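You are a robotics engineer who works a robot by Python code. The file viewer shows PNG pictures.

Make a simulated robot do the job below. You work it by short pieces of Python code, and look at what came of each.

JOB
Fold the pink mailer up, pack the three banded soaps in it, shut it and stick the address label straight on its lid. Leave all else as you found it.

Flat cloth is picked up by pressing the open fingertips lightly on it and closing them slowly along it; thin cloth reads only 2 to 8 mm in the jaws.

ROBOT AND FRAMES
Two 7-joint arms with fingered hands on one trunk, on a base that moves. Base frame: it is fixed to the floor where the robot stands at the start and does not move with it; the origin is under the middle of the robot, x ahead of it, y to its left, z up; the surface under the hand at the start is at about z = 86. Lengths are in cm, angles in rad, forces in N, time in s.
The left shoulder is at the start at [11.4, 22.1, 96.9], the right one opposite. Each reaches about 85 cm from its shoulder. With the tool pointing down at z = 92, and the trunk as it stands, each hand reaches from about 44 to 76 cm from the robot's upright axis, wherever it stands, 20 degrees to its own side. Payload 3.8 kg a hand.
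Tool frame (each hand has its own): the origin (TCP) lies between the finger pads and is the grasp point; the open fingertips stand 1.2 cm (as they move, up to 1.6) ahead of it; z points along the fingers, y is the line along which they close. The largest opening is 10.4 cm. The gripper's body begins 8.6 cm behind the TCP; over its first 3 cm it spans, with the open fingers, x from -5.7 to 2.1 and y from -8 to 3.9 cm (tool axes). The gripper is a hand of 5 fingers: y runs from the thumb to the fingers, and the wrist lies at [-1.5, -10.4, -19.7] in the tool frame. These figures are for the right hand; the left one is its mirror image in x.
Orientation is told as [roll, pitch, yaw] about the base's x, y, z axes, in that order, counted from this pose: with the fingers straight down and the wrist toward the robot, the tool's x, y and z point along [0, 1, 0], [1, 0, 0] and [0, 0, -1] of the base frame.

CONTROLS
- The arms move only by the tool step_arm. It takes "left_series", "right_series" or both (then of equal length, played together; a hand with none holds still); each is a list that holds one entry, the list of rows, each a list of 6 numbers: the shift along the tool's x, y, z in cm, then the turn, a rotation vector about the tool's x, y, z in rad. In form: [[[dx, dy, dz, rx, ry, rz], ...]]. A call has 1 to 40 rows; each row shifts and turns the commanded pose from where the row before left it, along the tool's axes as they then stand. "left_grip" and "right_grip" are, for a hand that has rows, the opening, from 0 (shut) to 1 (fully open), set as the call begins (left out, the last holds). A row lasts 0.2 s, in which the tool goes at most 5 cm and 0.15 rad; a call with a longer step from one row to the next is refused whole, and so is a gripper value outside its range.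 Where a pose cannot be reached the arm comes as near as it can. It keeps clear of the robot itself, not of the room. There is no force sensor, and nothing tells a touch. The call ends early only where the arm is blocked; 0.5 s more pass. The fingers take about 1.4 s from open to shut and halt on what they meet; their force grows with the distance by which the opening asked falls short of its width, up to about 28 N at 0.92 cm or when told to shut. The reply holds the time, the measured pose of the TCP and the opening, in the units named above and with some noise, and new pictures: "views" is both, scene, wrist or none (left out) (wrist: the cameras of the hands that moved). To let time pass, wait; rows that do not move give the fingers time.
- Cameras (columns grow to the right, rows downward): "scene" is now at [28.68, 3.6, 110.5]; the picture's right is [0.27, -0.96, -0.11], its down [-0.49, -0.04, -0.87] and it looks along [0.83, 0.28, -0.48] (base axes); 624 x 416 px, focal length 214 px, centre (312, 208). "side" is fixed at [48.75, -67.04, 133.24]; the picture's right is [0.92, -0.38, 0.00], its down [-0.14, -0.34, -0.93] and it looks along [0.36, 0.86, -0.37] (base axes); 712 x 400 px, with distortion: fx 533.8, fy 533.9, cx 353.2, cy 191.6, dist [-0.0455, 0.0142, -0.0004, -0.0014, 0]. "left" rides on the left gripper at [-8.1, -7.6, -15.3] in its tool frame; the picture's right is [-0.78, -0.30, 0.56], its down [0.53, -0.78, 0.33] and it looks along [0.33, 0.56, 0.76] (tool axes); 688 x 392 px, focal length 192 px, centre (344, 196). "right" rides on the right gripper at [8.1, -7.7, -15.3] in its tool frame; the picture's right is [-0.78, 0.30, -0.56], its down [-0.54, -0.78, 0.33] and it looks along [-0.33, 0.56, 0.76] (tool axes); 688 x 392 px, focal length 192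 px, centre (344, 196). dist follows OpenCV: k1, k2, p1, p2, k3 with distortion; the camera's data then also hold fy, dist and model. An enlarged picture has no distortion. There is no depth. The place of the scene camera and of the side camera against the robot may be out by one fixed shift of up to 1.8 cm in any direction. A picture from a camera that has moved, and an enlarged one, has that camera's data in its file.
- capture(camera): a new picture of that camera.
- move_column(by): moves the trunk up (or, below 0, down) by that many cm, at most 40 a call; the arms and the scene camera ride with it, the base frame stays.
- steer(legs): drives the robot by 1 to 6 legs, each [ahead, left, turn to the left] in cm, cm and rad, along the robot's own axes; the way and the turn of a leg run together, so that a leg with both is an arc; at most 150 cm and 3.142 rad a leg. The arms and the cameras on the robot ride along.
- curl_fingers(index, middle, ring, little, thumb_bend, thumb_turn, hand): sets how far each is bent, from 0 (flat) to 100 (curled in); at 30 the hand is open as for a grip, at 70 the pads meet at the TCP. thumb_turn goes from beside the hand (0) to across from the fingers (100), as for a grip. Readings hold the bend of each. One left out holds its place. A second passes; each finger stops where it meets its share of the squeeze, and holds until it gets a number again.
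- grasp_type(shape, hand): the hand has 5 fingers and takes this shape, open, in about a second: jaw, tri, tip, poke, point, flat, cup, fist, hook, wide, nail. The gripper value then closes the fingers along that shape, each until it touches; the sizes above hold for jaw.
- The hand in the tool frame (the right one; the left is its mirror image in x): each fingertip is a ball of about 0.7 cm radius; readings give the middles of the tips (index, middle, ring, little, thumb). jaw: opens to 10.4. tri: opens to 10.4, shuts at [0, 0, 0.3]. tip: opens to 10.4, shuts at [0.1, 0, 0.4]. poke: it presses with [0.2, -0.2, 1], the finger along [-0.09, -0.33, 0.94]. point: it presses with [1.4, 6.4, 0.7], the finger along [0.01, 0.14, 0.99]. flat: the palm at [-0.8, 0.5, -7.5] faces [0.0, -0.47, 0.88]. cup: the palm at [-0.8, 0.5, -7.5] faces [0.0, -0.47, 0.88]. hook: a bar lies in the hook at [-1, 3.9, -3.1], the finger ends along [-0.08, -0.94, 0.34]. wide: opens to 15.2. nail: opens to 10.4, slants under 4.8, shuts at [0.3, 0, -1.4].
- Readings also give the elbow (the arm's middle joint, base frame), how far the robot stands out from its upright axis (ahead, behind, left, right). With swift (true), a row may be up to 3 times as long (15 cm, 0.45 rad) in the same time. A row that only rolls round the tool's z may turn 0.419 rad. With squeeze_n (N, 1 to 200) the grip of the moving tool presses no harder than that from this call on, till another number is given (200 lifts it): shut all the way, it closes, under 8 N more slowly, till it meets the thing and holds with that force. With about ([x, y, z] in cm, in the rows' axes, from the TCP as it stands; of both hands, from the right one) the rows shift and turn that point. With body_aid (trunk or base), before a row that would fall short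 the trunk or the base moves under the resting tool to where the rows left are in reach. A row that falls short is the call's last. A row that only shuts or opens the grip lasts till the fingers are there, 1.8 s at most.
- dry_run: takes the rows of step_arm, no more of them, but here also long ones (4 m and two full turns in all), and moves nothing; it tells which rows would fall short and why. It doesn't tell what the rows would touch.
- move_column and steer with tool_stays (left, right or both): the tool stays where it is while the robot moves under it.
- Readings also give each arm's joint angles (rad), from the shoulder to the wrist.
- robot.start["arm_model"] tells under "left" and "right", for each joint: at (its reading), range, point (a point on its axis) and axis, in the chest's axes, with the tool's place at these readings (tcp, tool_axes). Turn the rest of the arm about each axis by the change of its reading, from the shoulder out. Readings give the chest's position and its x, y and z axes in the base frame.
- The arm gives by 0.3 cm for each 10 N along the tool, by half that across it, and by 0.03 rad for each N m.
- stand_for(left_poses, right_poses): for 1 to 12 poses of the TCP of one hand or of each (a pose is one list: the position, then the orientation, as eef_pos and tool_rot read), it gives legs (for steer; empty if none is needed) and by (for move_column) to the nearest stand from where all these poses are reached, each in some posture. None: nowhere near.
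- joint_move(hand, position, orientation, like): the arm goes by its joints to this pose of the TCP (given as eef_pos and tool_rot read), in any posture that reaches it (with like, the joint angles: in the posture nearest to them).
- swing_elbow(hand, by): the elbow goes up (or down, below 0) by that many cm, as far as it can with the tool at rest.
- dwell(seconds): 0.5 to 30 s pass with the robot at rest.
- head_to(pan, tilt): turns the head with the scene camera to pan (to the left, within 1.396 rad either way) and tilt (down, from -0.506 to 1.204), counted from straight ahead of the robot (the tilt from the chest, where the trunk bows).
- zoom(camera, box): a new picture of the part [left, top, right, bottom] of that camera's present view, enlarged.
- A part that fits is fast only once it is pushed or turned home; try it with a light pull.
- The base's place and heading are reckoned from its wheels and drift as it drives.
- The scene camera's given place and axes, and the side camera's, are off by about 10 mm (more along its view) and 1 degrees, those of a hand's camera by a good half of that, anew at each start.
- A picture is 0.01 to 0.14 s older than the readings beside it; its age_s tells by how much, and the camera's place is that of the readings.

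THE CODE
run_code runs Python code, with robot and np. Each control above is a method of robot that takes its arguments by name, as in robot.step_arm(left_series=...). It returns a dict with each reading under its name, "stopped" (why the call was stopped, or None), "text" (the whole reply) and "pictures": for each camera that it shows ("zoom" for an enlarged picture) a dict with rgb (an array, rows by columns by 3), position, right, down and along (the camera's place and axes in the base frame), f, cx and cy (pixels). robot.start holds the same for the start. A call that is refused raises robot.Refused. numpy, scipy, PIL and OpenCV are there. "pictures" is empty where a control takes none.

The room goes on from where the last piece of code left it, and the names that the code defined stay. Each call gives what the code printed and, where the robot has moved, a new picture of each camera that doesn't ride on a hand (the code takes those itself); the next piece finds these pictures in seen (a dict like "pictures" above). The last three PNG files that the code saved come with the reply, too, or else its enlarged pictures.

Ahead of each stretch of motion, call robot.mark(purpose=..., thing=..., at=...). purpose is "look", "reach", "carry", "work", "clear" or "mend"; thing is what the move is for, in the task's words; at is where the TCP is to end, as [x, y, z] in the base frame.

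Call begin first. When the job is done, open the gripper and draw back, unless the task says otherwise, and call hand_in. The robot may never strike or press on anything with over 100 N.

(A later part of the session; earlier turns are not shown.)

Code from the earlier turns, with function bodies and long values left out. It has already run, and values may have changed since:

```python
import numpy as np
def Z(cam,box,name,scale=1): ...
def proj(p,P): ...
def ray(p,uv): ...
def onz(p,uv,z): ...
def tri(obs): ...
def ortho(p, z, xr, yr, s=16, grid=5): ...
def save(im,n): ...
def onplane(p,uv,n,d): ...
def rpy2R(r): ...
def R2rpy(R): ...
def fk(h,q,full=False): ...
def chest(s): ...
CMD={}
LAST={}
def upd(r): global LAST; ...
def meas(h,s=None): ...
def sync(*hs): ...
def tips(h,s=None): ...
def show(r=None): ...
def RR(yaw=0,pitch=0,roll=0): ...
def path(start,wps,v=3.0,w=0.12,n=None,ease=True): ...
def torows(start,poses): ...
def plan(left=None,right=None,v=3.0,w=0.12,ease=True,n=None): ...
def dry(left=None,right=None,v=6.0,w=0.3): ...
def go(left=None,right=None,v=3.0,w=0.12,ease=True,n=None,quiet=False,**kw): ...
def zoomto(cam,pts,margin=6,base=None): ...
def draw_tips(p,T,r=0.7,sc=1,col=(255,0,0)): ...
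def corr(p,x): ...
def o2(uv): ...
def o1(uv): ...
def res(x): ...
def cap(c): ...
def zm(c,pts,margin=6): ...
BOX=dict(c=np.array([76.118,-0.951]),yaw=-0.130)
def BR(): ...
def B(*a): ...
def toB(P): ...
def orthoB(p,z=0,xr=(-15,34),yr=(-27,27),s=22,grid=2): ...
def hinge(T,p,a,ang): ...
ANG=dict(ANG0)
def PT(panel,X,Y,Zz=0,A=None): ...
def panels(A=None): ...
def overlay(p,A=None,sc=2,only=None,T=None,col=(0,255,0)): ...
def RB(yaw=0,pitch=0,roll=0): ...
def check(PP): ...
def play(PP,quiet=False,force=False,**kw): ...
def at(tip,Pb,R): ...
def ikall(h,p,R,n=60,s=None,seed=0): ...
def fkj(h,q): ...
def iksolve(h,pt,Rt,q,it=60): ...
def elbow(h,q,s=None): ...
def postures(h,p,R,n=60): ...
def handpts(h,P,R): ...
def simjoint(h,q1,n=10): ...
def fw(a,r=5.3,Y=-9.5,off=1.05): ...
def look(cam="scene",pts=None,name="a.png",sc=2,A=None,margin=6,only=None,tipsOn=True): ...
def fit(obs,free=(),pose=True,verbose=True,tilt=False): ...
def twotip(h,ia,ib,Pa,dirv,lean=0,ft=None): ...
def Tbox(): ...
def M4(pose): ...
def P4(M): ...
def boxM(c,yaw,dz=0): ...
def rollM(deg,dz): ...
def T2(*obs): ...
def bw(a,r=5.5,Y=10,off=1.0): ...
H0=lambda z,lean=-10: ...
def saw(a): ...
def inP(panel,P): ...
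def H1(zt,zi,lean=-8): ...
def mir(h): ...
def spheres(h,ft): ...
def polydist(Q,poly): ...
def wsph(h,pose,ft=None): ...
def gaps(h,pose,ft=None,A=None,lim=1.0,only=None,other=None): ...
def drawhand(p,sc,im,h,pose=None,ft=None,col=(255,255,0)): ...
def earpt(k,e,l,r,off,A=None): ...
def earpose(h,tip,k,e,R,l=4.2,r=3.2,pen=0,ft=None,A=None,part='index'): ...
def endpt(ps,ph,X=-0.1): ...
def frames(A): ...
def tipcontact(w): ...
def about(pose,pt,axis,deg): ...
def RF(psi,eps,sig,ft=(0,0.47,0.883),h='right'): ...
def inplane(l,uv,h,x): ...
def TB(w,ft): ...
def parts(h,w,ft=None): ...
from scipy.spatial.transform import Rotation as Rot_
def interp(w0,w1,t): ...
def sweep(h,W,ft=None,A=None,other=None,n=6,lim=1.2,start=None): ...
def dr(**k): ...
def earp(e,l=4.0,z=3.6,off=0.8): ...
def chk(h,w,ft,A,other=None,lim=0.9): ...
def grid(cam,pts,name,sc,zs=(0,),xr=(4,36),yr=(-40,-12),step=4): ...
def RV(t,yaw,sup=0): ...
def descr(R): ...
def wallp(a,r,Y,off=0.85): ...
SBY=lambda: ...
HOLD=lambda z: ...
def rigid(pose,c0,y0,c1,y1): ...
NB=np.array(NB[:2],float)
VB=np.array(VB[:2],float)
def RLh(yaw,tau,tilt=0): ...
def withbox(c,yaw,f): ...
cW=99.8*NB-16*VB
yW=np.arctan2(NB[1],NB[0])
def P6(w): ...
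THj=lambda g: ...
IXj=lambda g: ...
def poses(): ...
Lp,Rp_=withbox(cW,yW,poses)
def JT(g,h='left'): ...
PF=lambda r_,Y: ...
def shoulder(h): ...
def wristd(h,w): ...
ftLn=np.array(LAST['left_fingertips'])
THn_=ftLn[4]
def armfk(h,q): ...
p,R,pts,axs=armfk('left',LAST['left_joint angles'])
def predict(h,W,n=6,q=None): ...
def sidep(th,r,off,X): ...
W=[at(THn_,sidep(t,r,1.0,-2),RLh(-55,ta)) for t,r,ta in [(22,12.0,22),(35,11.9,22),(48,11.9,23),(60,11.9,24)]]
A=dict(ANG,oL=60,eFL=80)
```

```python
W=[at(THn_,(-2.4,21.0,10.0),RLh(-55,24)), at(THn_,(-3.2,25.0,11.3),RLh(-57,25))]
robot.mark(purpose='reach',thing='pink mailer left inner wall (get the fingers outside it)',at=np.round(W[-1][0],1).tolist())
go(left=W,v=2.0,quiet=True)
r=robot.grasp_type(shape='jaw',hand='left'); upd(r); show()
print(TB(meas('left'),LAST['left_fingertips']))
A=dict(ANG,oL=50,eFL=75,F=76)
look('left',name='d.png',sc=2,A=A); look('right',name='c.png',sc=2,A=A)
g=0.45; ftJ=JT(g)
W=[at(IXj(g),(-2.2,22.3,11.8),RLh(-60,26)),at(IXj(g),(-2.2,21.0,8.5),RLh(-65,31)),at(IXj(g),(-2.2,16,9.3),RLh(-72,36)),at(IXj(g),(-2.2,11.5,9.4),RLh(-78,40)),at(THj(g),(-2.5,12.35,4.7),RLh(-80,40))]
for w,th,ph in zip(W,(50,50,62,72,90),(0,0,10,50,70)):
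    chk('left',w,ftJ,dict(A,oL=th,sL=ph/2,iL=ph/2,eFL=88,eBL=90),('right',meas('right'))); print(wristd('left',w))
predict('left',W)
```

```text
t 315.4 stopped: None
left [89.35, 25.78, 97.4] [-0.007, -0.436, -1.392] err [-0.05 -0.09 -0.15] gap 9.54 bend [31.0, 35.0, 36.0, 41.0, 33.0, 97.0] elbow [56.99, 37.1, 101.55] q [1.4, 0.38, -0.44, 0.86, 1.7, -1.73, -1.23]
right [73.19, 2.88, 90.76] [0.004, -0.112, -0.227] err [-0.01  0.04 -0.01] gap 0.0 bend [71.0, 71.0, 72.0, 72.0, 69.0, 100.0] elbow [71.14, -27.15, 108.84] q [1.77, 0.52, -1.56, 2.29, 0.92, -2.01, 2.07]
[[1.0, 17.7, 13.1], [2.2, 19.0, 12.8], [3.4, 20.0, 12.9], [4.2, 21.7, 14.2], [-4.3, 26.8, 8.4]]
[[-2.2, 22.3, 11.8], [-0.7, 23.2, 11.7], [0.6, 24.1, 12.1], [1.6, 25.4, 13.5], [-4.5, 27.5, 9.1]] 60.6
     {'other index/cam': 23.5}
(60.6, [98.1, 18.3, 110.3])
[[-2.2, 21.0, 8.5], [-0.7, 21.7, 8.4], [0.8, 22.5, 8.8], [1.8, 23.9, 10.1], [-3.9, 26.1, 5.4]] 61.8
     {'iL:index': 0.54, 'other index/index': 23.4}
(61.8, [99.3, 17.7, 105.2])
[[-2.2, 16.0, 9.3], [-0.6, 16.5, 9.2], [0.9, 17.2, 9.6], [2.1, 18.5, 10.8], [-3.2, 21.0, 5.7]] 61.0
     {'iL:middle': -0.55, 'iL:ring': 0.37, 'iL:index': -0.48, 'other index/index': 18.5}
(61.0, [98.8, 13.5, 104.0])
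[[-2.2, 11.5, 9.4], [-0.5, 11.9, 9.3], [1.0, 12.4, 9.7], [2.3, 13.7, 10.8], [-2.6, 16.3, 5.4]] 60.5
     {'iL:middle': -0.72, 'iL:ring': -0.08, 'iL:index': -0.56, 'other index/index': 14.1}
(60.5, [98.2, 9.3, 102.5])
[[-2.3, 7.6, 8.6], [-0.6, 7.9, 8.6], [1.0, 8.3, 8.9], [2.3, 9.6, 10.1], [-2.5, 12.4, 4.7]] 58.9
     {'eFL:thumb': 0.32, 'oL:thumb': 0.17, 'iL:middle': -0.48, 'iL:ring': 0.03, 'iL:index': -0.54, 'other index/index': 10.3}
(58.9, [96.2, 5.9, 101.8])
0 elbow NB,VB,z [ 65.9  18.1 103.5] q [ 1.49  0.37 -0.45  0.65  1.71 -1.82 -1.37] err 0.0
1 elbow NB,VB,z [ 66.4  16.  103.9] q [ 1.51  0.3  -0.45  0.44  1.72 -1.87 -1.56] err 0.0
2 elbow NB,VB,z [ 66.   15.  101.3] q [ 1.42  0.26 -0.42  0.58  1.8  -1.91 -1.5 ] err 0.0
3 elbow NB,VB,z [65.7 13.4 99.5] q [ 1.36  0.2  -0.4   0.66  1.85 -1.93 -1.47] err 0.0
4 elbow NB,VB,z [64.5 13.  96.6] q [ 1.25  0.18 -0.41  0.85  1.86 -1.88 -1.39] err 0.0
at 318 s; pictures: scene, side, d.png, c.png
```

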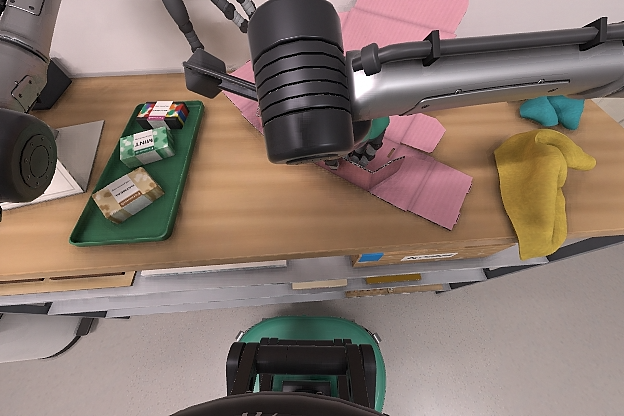

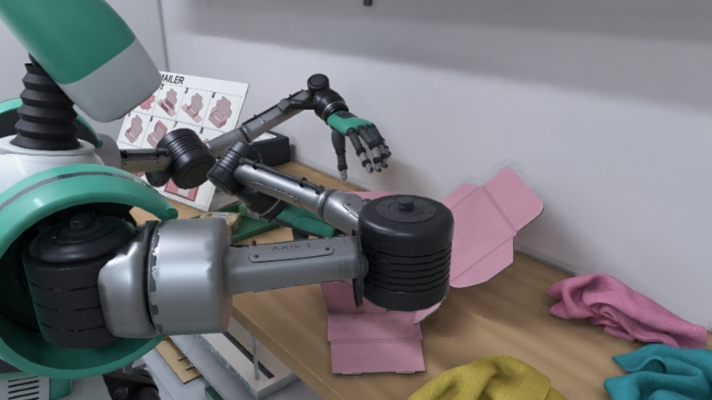

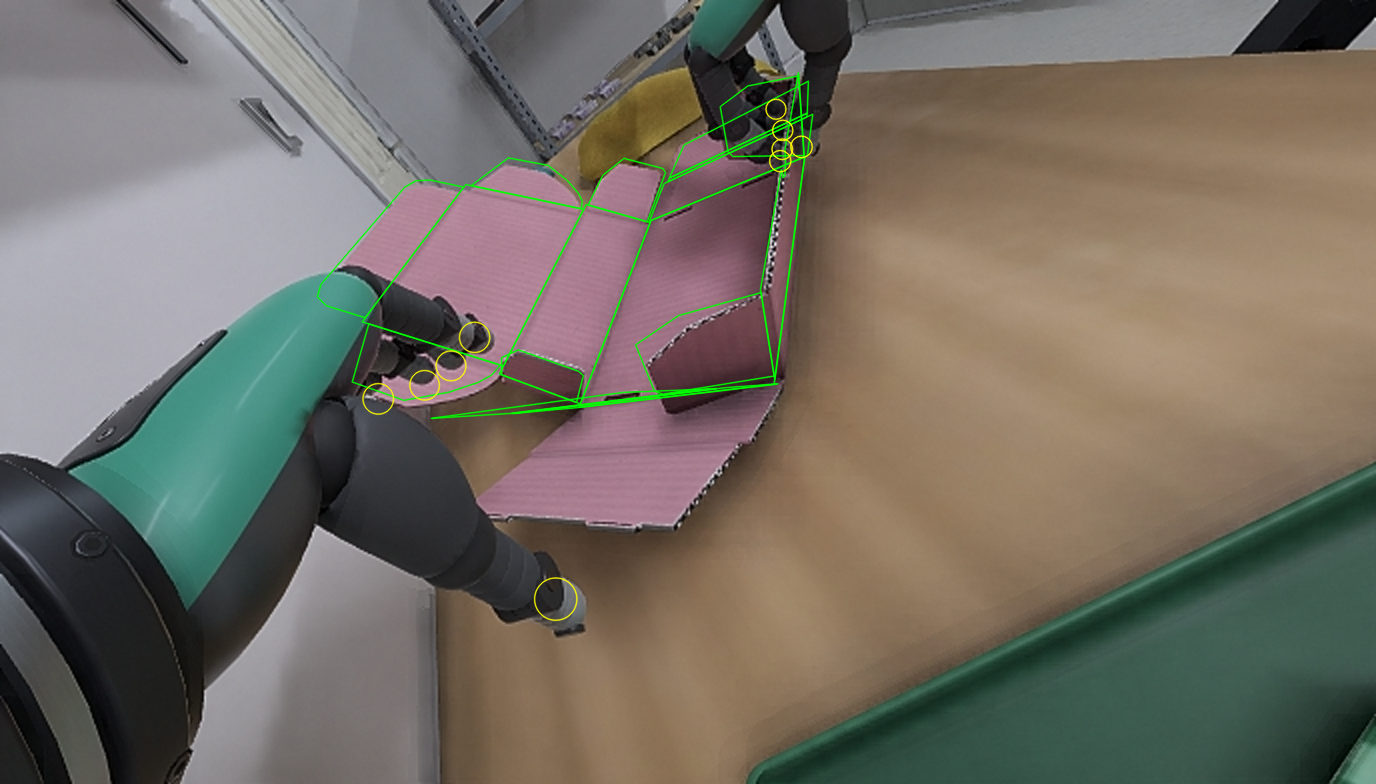

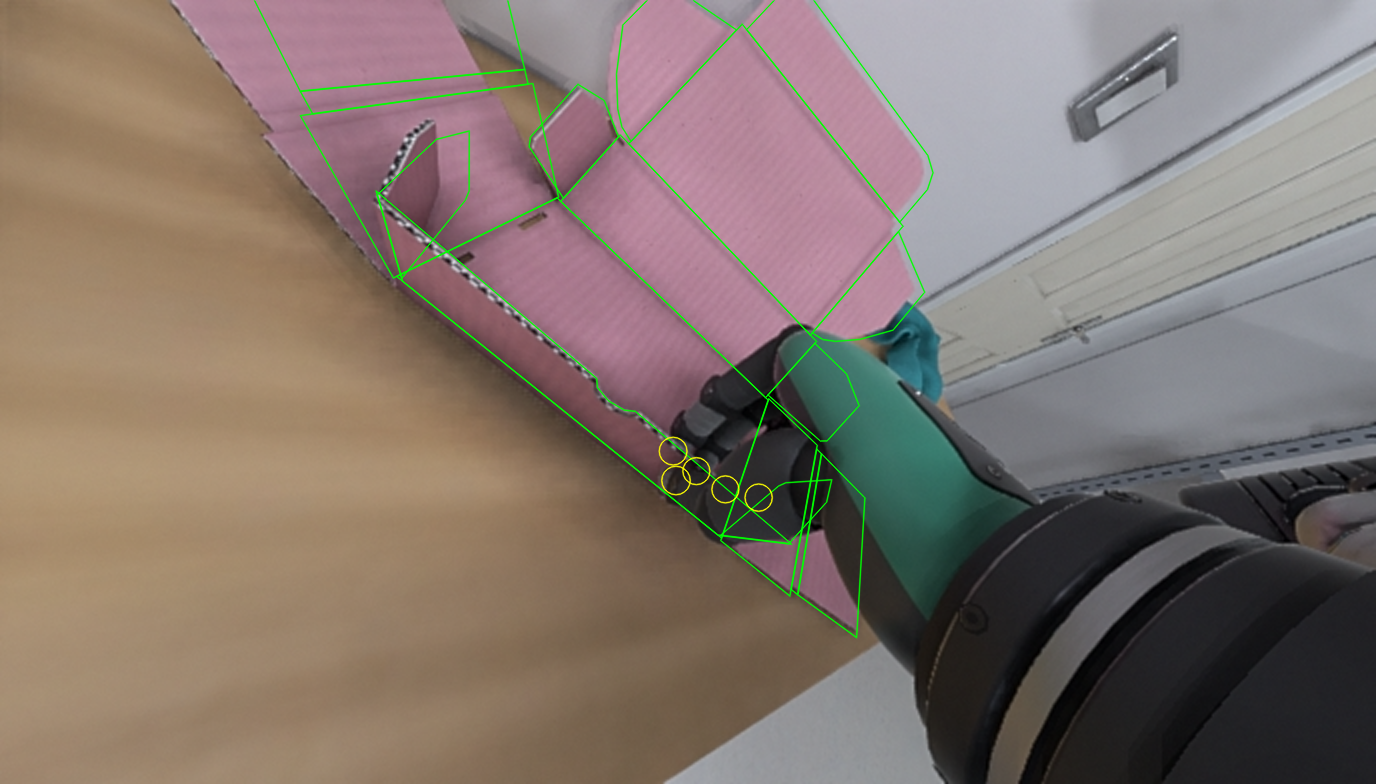

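```python
ANG.update(F=76,eFL=63)
fit([('d',(678,527),'iL',-6.05,24.78),('d',(751,441),'oL',-6.8,17.8),('c',(264,136),'oL',-6.8,17.8),('c',(500,95),'oL',6.8,17.8)],free=('oL',),pose=False)
W=[at(IXj(g),(-2.8,25.3,9.5),RLh(-52,22)),at(IXj(g),(-2.8,24.9,3.7),RLh(-50,21)),at(IXj(g),(-2.6,23.2,4.0),RLh(-52,22)),at(IXj(g),(-2.4,20.6,6.7),RLh(-58,27)),at(IXj(g),(-2.3,17.3,8.6),RLh(-66,32)),at(IXj(g),(-2.2,14.3,9.3),RLh(-73,37)),at(IXj(g),(-2.2,11.5,9.3),RLh(-77,40)),at(THj(g),(-2.5,12.35,4.7),RLh(-80,40))]
for w,th,ph in zip(W,(29,29,31,46,60,70,76,90),(0,0,0,0,0,15,40,70)):
    chk('left',w,ftJ,dict(ANG,oL=th,sL=ph/2,iL=ph/2,eFL=88,eBL=90)); 
predict('left',W); dr(left=W)
```

```text
BOX [81.92  4.51] -0.4004 {'oL': 26.4} res [0.8  0.5  0.3  0.16]
[[-2.8, 25.3, 9.5], [-1.5, 26.4, 9.4], [-0.2, 27.4, 9.8], [0.6, 28.8, 11.2], [-5.9, 30.2, 7.2]] 59.5
     {}
[[-2.8, 24.9, 3.7], [-1.5, 26.0, 3.6], [-0.3, 27.1, 4.0], [0.5, 28.5, 5.4], [-6.1, 29.8, 1.5]] 58.7
     {}
[[-2.6, 23.2, 4.0], [-1.3, 24.3, 3.9], [-0.0, 25.3, 4.3], [0.8, 26.7, 5.7], [-5.7, 28.1, 1.7]] 58.3
     {'iL:middle': 0.3, 'iL:index': -0.31}
[[-2.4, 20.6, 6.7], [-1.0, 21.5, 6.6], [0.4, 22.5, 7.0], [1.3, 23.9, 8.4], [-4.8, 25.7, 3.9]] 58.7
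     {'iL:middle': -0.08, 'iL:index': -0.49}
[[-2.3, 17.3, 8.6], [-0.8, 18.0, 8.5], [0.7, 18.8, 8.9], [1.7, 20.2, 10.2], [-3.9, 22.4, 5.4]] 59.5
     {'iL:middle': -0.76, 'iL:ring': 0.32, 'iL:index': -0.86}
[[-2.2, 14.3, 9.3], [-0.6, 14.8, 9.2], [1.0, 15.4, 9.6], [2.1, 16.8, 10.8], [-3.1, 19.3, 5.6]] 60.3
     {'iL:middle': 0.03, 'iL:ring': 0.63, 'iL:index': -0.44}
[[-2.2, 11.5, 9.3], [-0.5, 11.9, 9.2], [1.0, 12.4, 9.6], [2.3, 13.7, 10.7], [-2.7, 16.3, 5.3]] 60.2
     {'iL:middle': -0.71, 'iL:ring': -0.06, 'iL:index': -0.64}
[[-2.3, 7.6, 8.6], [-0.6, 7.9, 8.6], [1.0, 8.3, 8.9], [2.3, 9.6, 10.1], [-2.5, 12.4, 4.7]] 58.9
     {'eFL:thumb': 0.32, 'oL:thumb': 0.17, 'iL:middle': -0.48, 'iL:ring': 0.03, 'iL:index': -0.54}
0 elbow NB,VB,z [ 64.7  20.5 101.6] q [ 1.4   0.45 -0.44  0.79  1.66 -1.73 -1.3 ] err 0.0
1 elbow NB,VB,z [63.3 21.2 98.3] q [ 1.27  0.47 -0.44  0.87  1.65 -1.64 -1.32] err 0.0
2 elbow NB,VB,z [63.2 20.9 97.7] q [ 1.25  0.46 -0.44  0.91  1.66 -1.65 -1.31] err 0.0
3 elbow NB,VB,z [64.  19.5 98.4] q [ 1.28  0.41 -0.42  0.87  1.73 -1.72 -1.34] err 0.0
4 elbow NB,VB,z [64.9 17.4 99.2] q [ 1.33  0.34 -0.42  0.79  1.79 -1.81 -1.39] err 0.0
5 elbow NB,VB,z [65.5 15.1 99.8] q [ 1.36  0.26 -0.42  0.68  1.83 -1.89 -1.45] err 0.0
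6 elbow NB,VB,z [65.4 13.9 99. ] q [ 1.33  0.22 -0.41  0.7   1.87 -1.91 -1.45] err 0.0
7 elbow NB,VB,z [64.5 13.2 96.7] q [ 1.25  0.19 -0.42  0.85  1.88 -1.88 -1.39] err 0.0
every row is in reach
left fingertips at the last pose, as now bent (base frame): [[82.3, 10.4, 96.6], [83.9, 9.8, 96.7], [85.5, 9.7, 97.0], [87.4, 10.7, 98.4], [84.7, 19.0, 89.3]]
['every row is in reach']
at 320 s; pictures: scene, side
```

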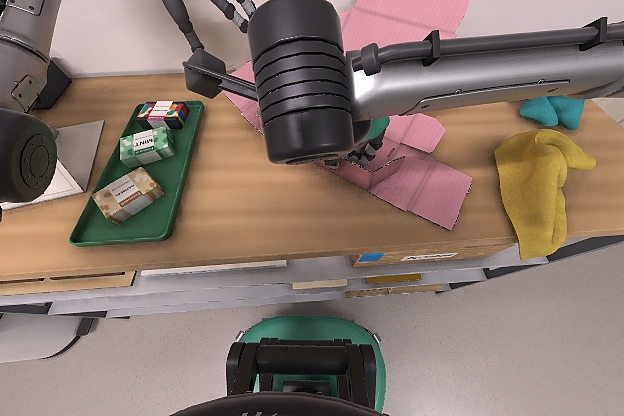

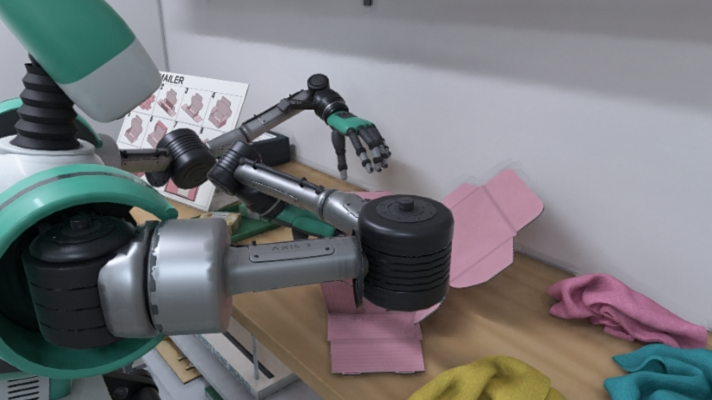

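```python
W=[at(IXj(g),(-0.2,25.2,9.5),RLh(-52,21)),at(IXj(g),(-0.2,25.0,3.4),RLh(-51,19)),at(IXj(g),(-0.2,23.3,3.6),RLh(-52,20)),at(IXj(g),(-0.2,20.7,6.5),RLh(-56,26)),at(IXj(g),(-0.4,17.3,8.5),RLh(-62,31))]
predict('left',W); print([wristd('left',w) for w in W])
robot.mark(purpose='work',thing='pink mailer left side panel (raise over the ears)',at=np.round(W[-1][0],1).tolist())
go(left=W[:2],v=2.0,left_grip=g)
print(LAST['left_fingertips'])
look('left',name='d.png',sc=2)
```

```text
0 elbow NB,VB,z [ 66.1  17.8 104.4] q [ 1.52  0.37 -0.49  0.57  1.62 -1.71 -1.38] err 0.0
1 elbow NB,VB,z [ 65.4  18.2 101.2] q [ 1.41  0.38 -0.51  0.63  1.6  -1.64 -1.41] err 0.0
2 elbow NB,VB,z [64.8 18.6 99.8] q [ 1.35  0.39 -0.49  0.75  1.62 -1.64 -1.36] err 0.0
3 elbow NB,VB,z [64.8 18.2 99.5] q [ 1.34  0.37 -0.45  0.78  1.69 -1.68 -1.35] err 0.0
4 elbow NB,VB,z [64.9 17.1 99.1] q [ 1.33  0.33 -0.42  0.8   1.76 -1.74 -1.35] err 0.0
[(61.1, [98.6, 18.7, 109.8]), (60.7, [98.1, 18.1, 104.4]), (59.9, [97.4, 17.0, 104.3]), (59.5, [97.2, 16.2, 105.0]), (59.4, [97.2, 14.1, 105.2])]
t 322.4 stopped: None
left [91.08, 30.7, 89.09] [-0.004, -0.333, -1.287] err [-0.14  0.01 -0.06] gap 4.68 bend [52.0, 52.0, 51.0, 52.0, 52.0, 100.0] elbow [56.94, 36.95, 100.71] q [1.4, 0.38, -0.48, 0.65, 1.58, -1.65, -1.4]
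right [73.19, 2.89, 90.76] [0.004, -0.112, -0.228] err [-0.01  0.05 -0.01] gap 0.0 bend [71.0, 71.0, 72.0, 72.0, 69.0, 100.0] elbow [71.14, -27.15, 108.84] q [1.77, 0.52, -1.56, 2.29, 0.92, -2.01, 2.07]
[[-0.59, 3.16, 0.42], [1.12, 3.1, 0.38], [2.66, 3.21, 0.0], [4.18, 3.18, -1.2], [0.02, -3.12, 0.26]]
at 322 s; pictures: scene, side, d.png
```

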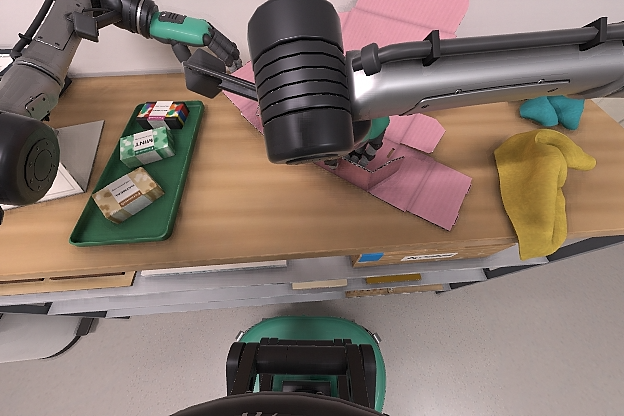

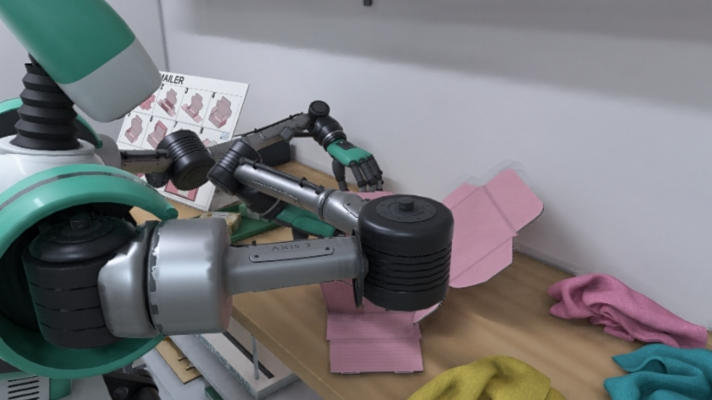

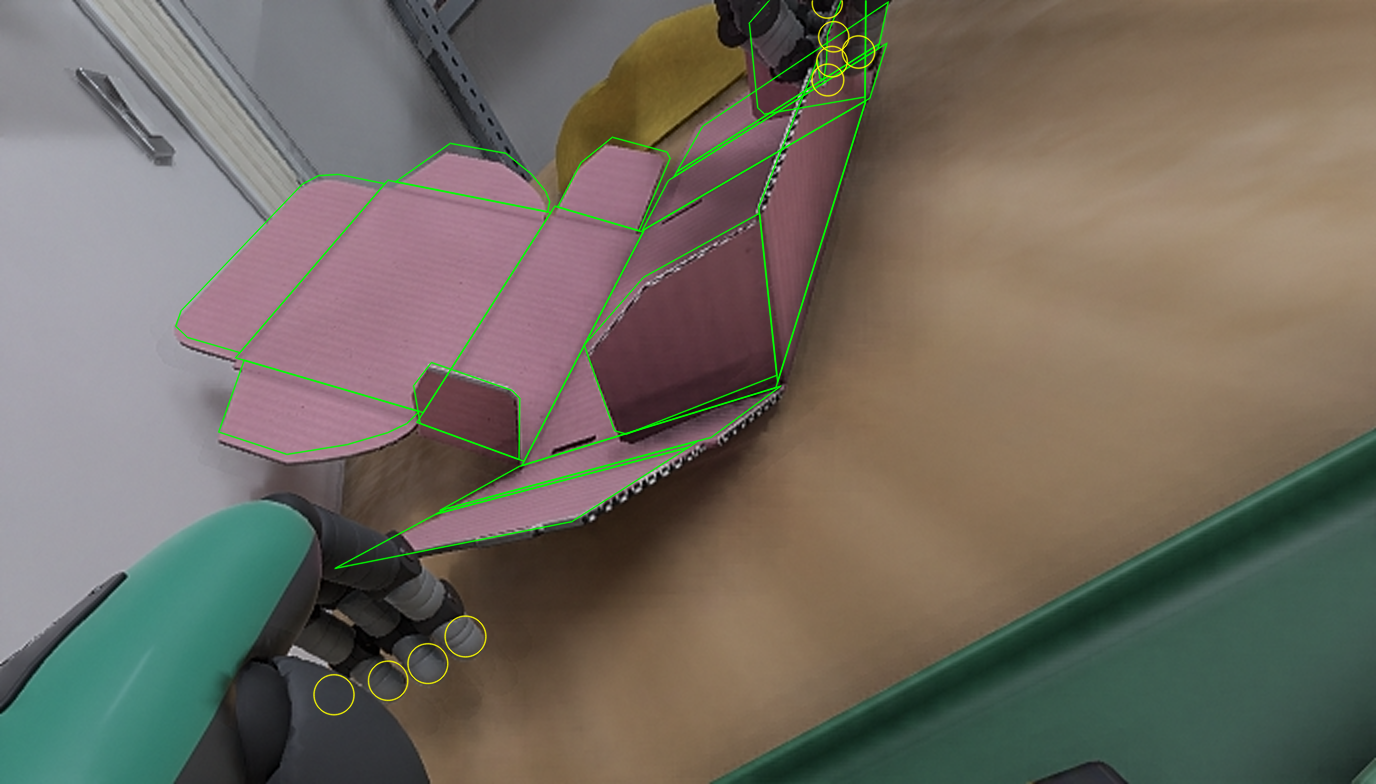

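```python
go(left=W[2:]+[at(IXj(g),(-0.5,14.3,9.2),RLh(-68,36))],v=1.5)
A=dict(ANG,oL=70,sL=8,iL=8,eFL=88,eBL=85)
look('left',name='d.png',sc=2,A=A); look('right',name='c.png',sc=2,A=A)
```

```text
t 324.9 stopped: None
left [87.58, 20.76, 93.97] [-0.009, -0.627, -1.582] err [-0.1   0.2  -0.13] gap 4.66 bend [52.0, 52.0, 51.0, 52.0, 52.0, 100.0] elbow [57.54, 34.67, 98.89] q [1.32, 0.28, -0.42, 0.77, 1.83, -1.79, -1.38]
right [73.19, 2.88, 90.75] [0.002, -0.112, -0.228] err [-0.01  0.04 -0.02] gap 0.0 bend [71.0, 71.0, 72.0, 72.0, 69.0, 100.0] elbow [71.14, -27.15, 108.84] q [1.77, 0.52, -1.56, 2.29, 0.92, -2.01, 2.07]
at 325 s; pictures: scene, side, d.png, c.png
```

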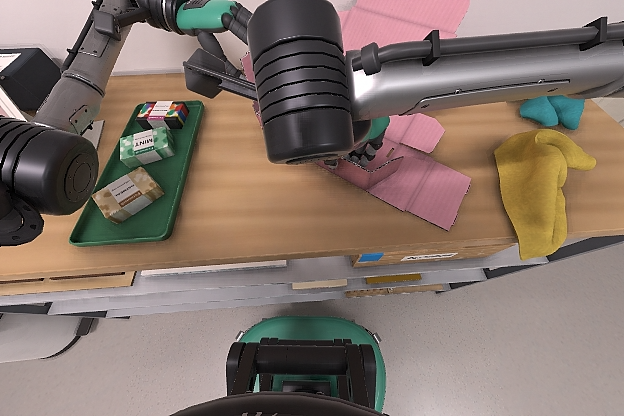

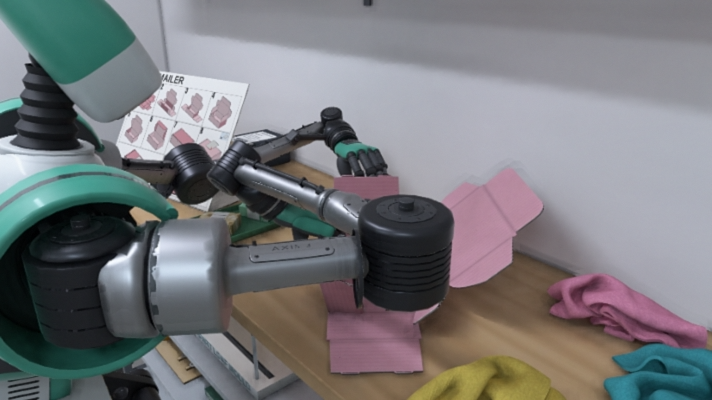

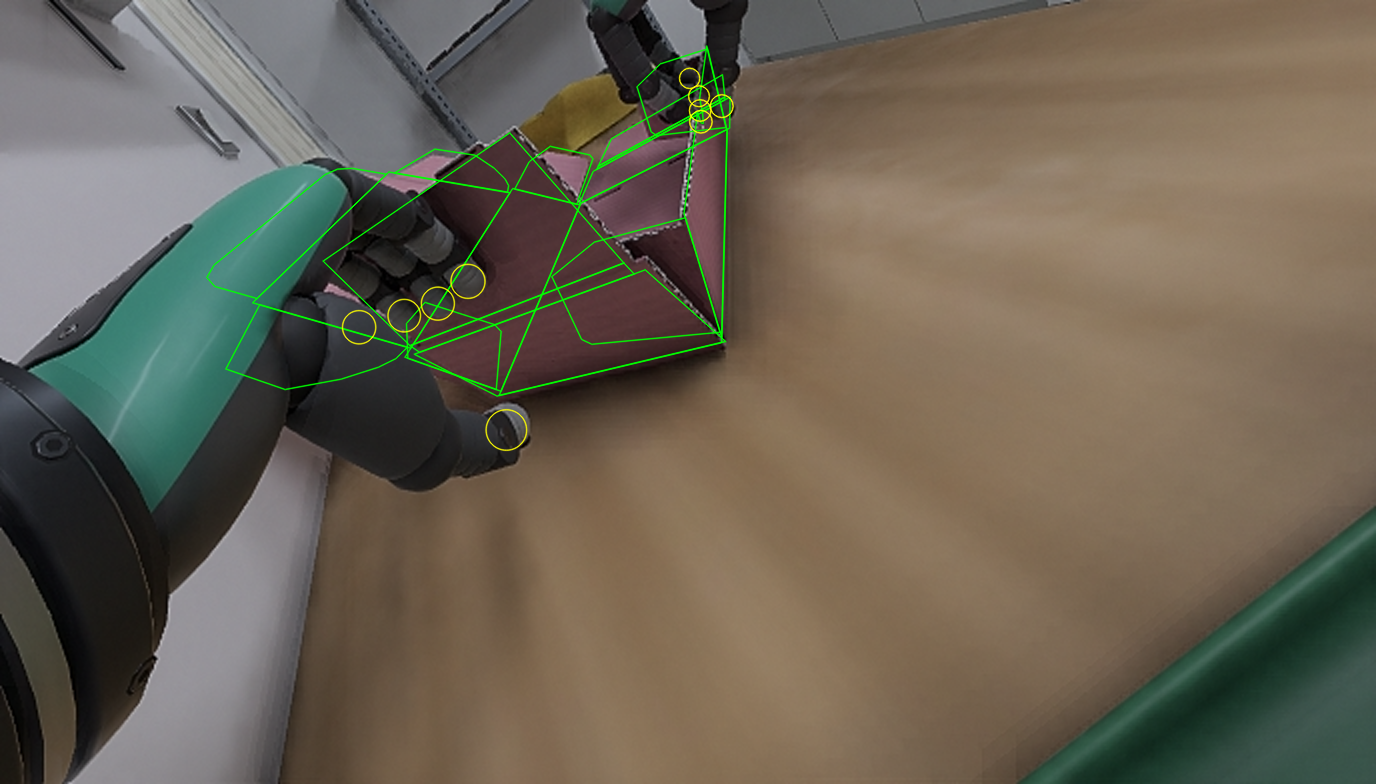

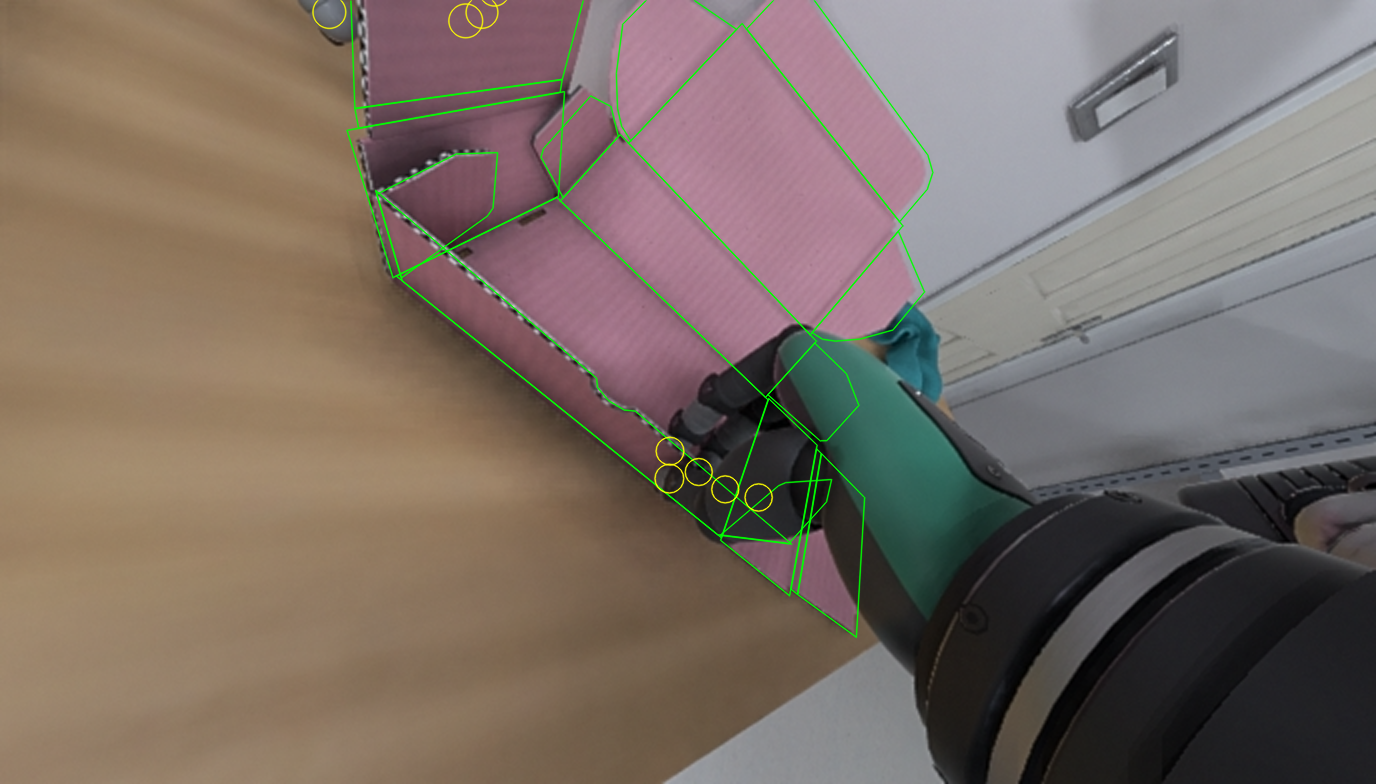

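```python
import inspect
print(BOX, ANG)
print(CMD)
for c in ['left','right','side']:
    r=robot.capture(camera=c)
    from PIL import Image
    im=Image.fromarray(r['pictures'][c]['rgb']); im=im.resize((im.width*2,im.height*2),Image.LANCZOS); im.save(f'{c}.png')
```

```text
{'c': array([81.92 ,  4.505]), 'yaw': np.float64(-0.4003581470395306)} {'F': 76, 'Bk': np.float64(44.65049551338662), 'eFL': 63, 'eFR': np.float64(66.08435175468468), 'eBL': np.float64(75.96429619632295), 'eBR': np.float64(19.14248846376118), 'oL': np.float64(26.431083734297978), 'oR': 0, 'sL': 0.5, 'sR': 0, 'iL': 0.5, 'iR': 0, 'lid': np.float64(-4.821429793498618), 'wL': 0, 'wR': 3, 'flap': 0, 'roll': 0, 'pitch': 0, 'dz': 0, 'tip': 0}
{'left': (array([87.678, 20.565, 94.097]), array([[ 1.   , -0.013, -0.01 ],
       [-0.016, -0.809, -0.588],
       [ 0.   ,  0.588, -0.809]])), 'right': (array([73.2 ,  2.84, 90.77]), array([[ 0.226,  0.968,  0.111],
       [ 0.974, -0.225, -0.022],
       [ 0.004,  0.113, -0.994]]))}
at 325 s; pictures: left.png, right.png, side.png
```

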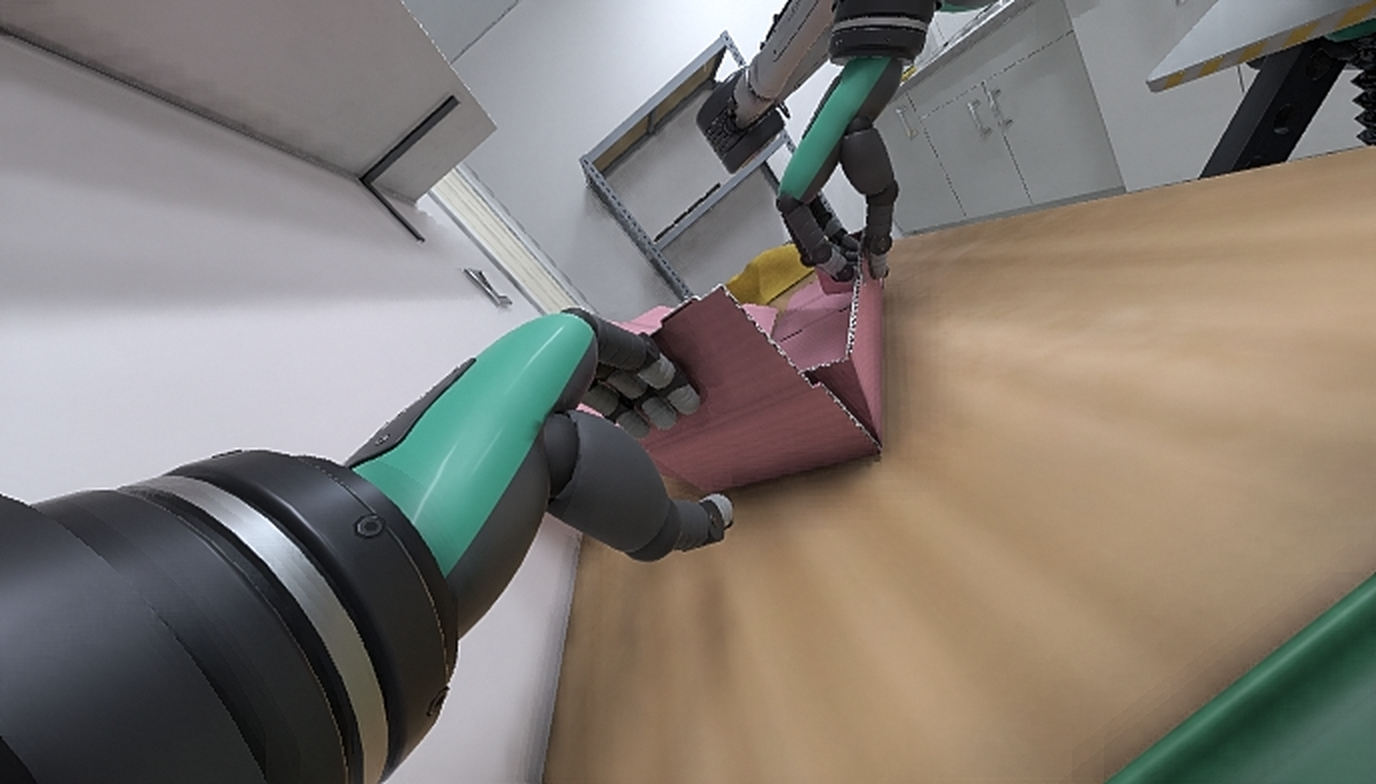

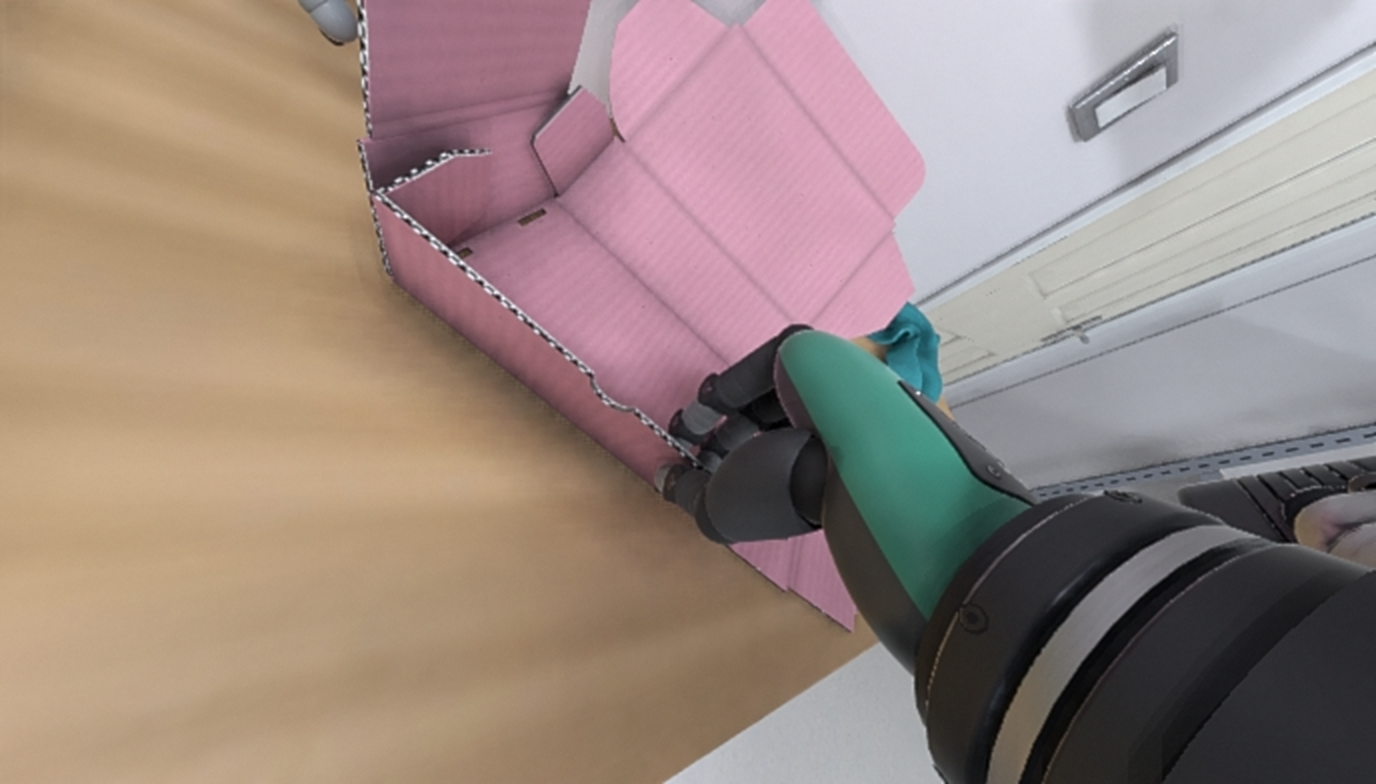

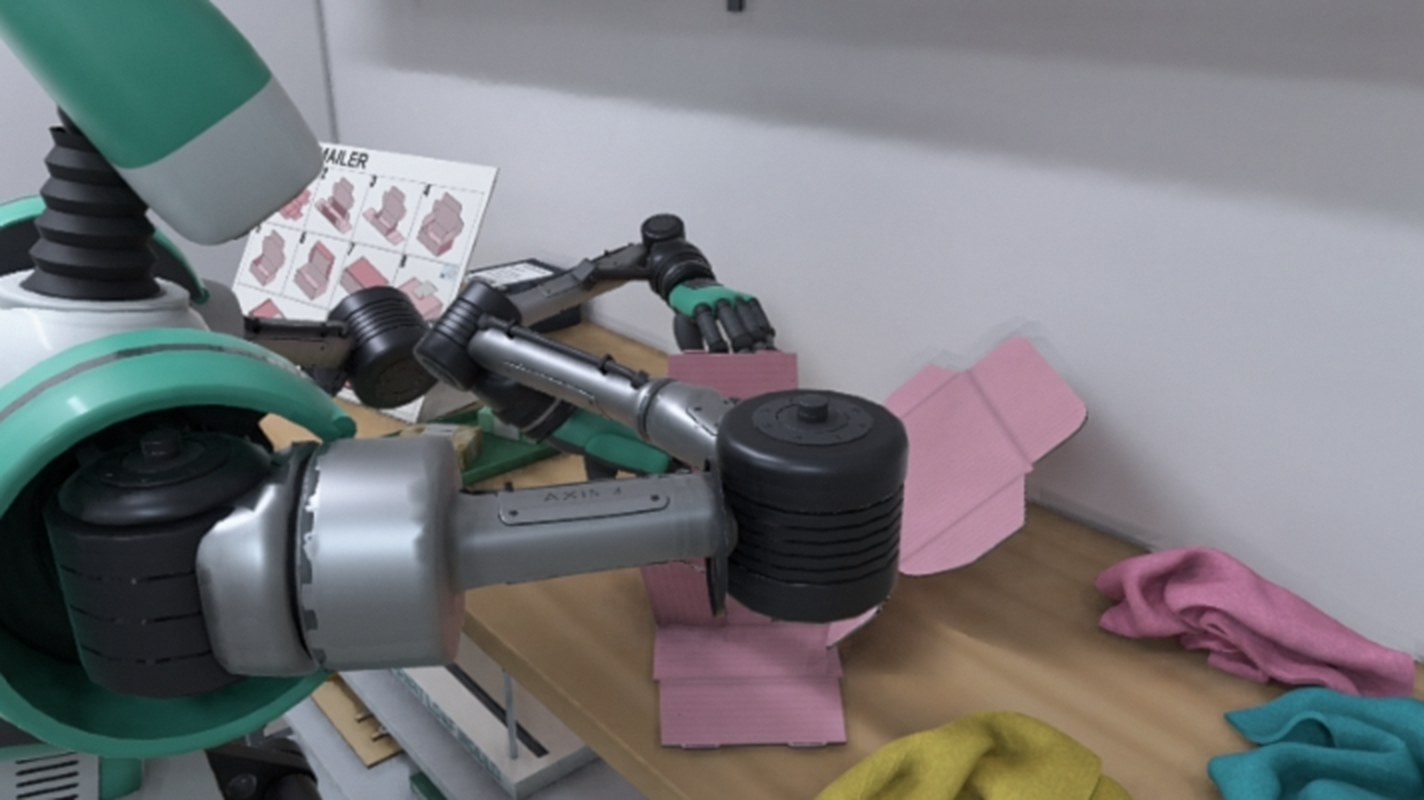

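```python
g=0.45
print(THj(g),IXj(g))
w1=at(IXj(g),np.array([-0.5,11.5,9.3]),RLh(-75,40))
w2=at(THj(g),np.array([-1.5,12.35,4.7]),RLh(-80,40))
for w in [CMD['left'],w1,w2]:
    print(np.round(TB(w,JT(g)),1).tolist())
print(cW,yW)
print(np.round(TB(CMD['right'],np.array(LAST['right']['fingertips']) if False else JT(0,'right')),1).tolist())
print({k:(v if not isinstance(v,dict) else list(v.keys())) for k,v in LAST.items() if k not in('text','pictures')} if isinstance(LAST,dict) else type(LAST))
```

```text
[ 0.   -3.09  0.3 ] [-0.6   3.09  0.35]
[[-0.5, 14.3, 9.2], [1.1, 14.9, 9.1], [2.5, 15.7, 9.5], [3.6, 17.1, 10.7], [-1.8, 19.2, 5.6]]
[[-0.5, 11.5, 9.3], [1.1, 11.9, 9.2], [2.7, 12.5, 9.6], [3.9, 13.9, 10.7], [-1.2, 16.3, 5.3]]
[[-1.3, 7.6, 8.6], [0.4, 7.9, 8.6], [2.0, 8.3, 8.9], [3.3, 9.6, 10.1], [-1.5, 12.4, 4.7]]
[100.009  14.676] 0.3046744154982835
[[-6.8, -4.2, 4.1], [-6.5, -5.9, 4.0], [-6.1, -7.5, 4.4], [-5.8, -9.0, 5.6], [-8.1, -5.1, 4.0]]
{'stopped': None, 'time': 324.9, 'left_eef_pos': [87.58, 20.76, 93.97], 'left_tool_rot': [-0.009, -0.627, -1.582], 'left_finger_gap': 4.66, 'left_shape': 'jaw', 'left_bend': [52.0, 52.0, 51.0, 52.0, 52.0, 100.0], 'left_fingertips': [[-0.59, 3.0, 0.3], [1.13, 3.01, 0.4], [2.66, 3.21, 0.0], [4.18, 3.18, -1.2], [0.02, -3.12, 0.26]], 'left_joint angles': [1.323, 0.281, -0.421, 0.77, 1.826, -1.791, -1.382], 'left_elbow': [57.54, 34.67, 98.89], 'right_eef_pos': [73.19, 2.88, 90.75], 'right_tool_rot': [0.002, -0.112, -0.228], 'right_finger_gap': 0.0, 'right_shape': 'wide', 'right_bend': [71.0, 71.0, 72.0, 72.0, 69.0, 100.0], 'right_fingertips': [[0.69, 0.53, 0.39], [-1.22, 0.33, 0.32], [-2.79, 0.06, -0.11], [-4.19, 0.14, -1.13], [0.3, -0.84, 0.19]], 'right_joint angles': [1.772, 0.522, -1.555, 2.293, 0.922, -2.009, 2.066], 'right_elbow':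 [71.14, -27.15, 108.84], "left joints allow a turn about the tool's z of": [0.175, -3.84], 'trunk travel left (down, up)': [-17.3, 28.3], 'robot x, y, heading': [30.81, -1.21, 0.223], 'stands out': [71.3, 36.1, 35.5, 39.7], 'chest position': [33.94, -0.47, 109.77], 'chest axes': [[0.9544, 0.2134, -0.2088], [-0.2182, 0.9759, 0.0], [0.2037, 0.0456, 0.978]], 'head pan, tilt': [0.0, 0.848]}
at 325 s; pictures: none, as the robot has not moved
```

```python
w2=at(THj(g),np.array([-1.5,13.2,4.9]),RLh(-80,40,6))
print(np.round(TB(w2,JT(g)),1).tolist())
print(predict('left',[w1,w2]))
print(dr(left=[w1,w2]))
```

```text
[[-1.7, 8.4, 8.8], [-0.0, 8.7, 8.9], [1.5, 9.2, 9.5], [2.7, 10.4, 10.7], [-1.5, 13.3, 4.9]]
0 elbow NB,VB,z [ 65.9  13.1 100.1] q [ 1.38  0.19 -0.43  0.62  1.86 -1.87 -1.48] err 0.0
1 elbow NB,VB,z [64.8 13.2 97.2] q [ 1.27  0.19 -0.42  0.8   1.88 -1.87 -1.51] err 0.0
[ 1.271  0.193 -0.417  0.805  1.884 -1.87  -1.51 ]
every row is in reach
left fingertips at the last pose, as now bent (base frame): [[83.6, 12.9, 95.1], [85.2, 12.6, 95.3], [86.7, 12.3, 95.8], [88.3, 12.8, 96.9], [85.6, 17.3, 91.2]]
['every row is in reach']
None
at 325 s; pictures: scene, side
```

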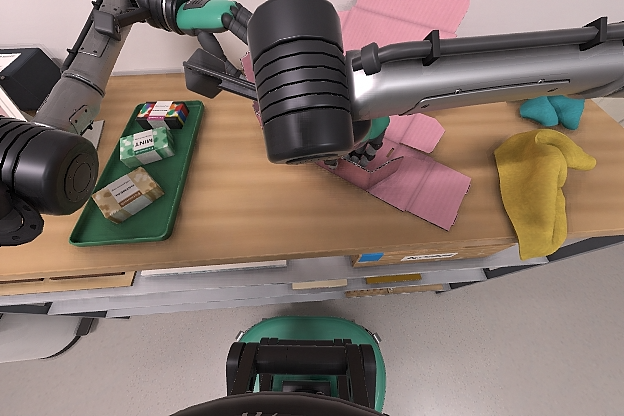

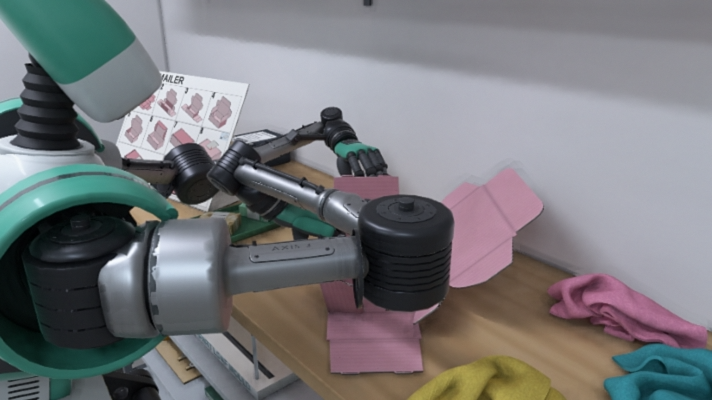

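```python
robot.mark(purpose='work',thing='left side wall of the pink mailer',at=list(map(float,w2[0])))
r=go(left=[w1,w2],v=1.0,w=0.06)
show()
ANG.update(oL=88,sL=30,iL=30,eFL=90,eBL=90)
look('left',name='a.png');look('right',name='b.png')
```

```text
t 327.0 stopped: None
left [84.9, 15.4, 93.56] [0.131, -0.718, -1.885] err [-0.08  0.18 -0.01] gap 4.79 bend [50.0, 52.0, 51.0, 52.0, 52.0, 100.0] elbow [57.64, 32.71, 97.51] q [1.28, 0.22, -0.48, 0.81, 1.94, -1.85, -1.51]
right [73.32, 2.78, 90.59] [0.001, -0.112, -0.228] err [ 0.12 -0.06 -0.18] gap 0.0 bend [71.0, 71.0, 72.0, 72.0, 69.0, 100.0] elbow [71.14, -27.15, 108.84] q [1.77, 0.52, -1.56, 2.3, 0.92, -2.01, 2.07]
t 327.0 stopped: None
left [84.9, 15.4, 93.56] [0.131, -0.718, -1.885] err [-0.08  0.18 -0.01] gap 4.79 bend [50.0, 52.0, 51.0, 52.0, 52.0, 100.0] elbow [57.64, 32.71, 97.51] q [1.28, 0.22, -0.48, 0.81, 1.94, -1.85, -1.51]
right [73.32, 2.78, 90.59] [0.001, -0.112, -0.228] err [ 0.12 -0.06 -0.18] gap 0.0 bend [71.0, 71.0, 72.0, 72.0, 69.0, 100.0] elbow [71.14, -27.15, 108.84] q [1.77, 0.52, -1.56, 2.3, 0.92, -2.01, 2.07]
at 327 s; pictures: scene, side, a.png, b.png
```

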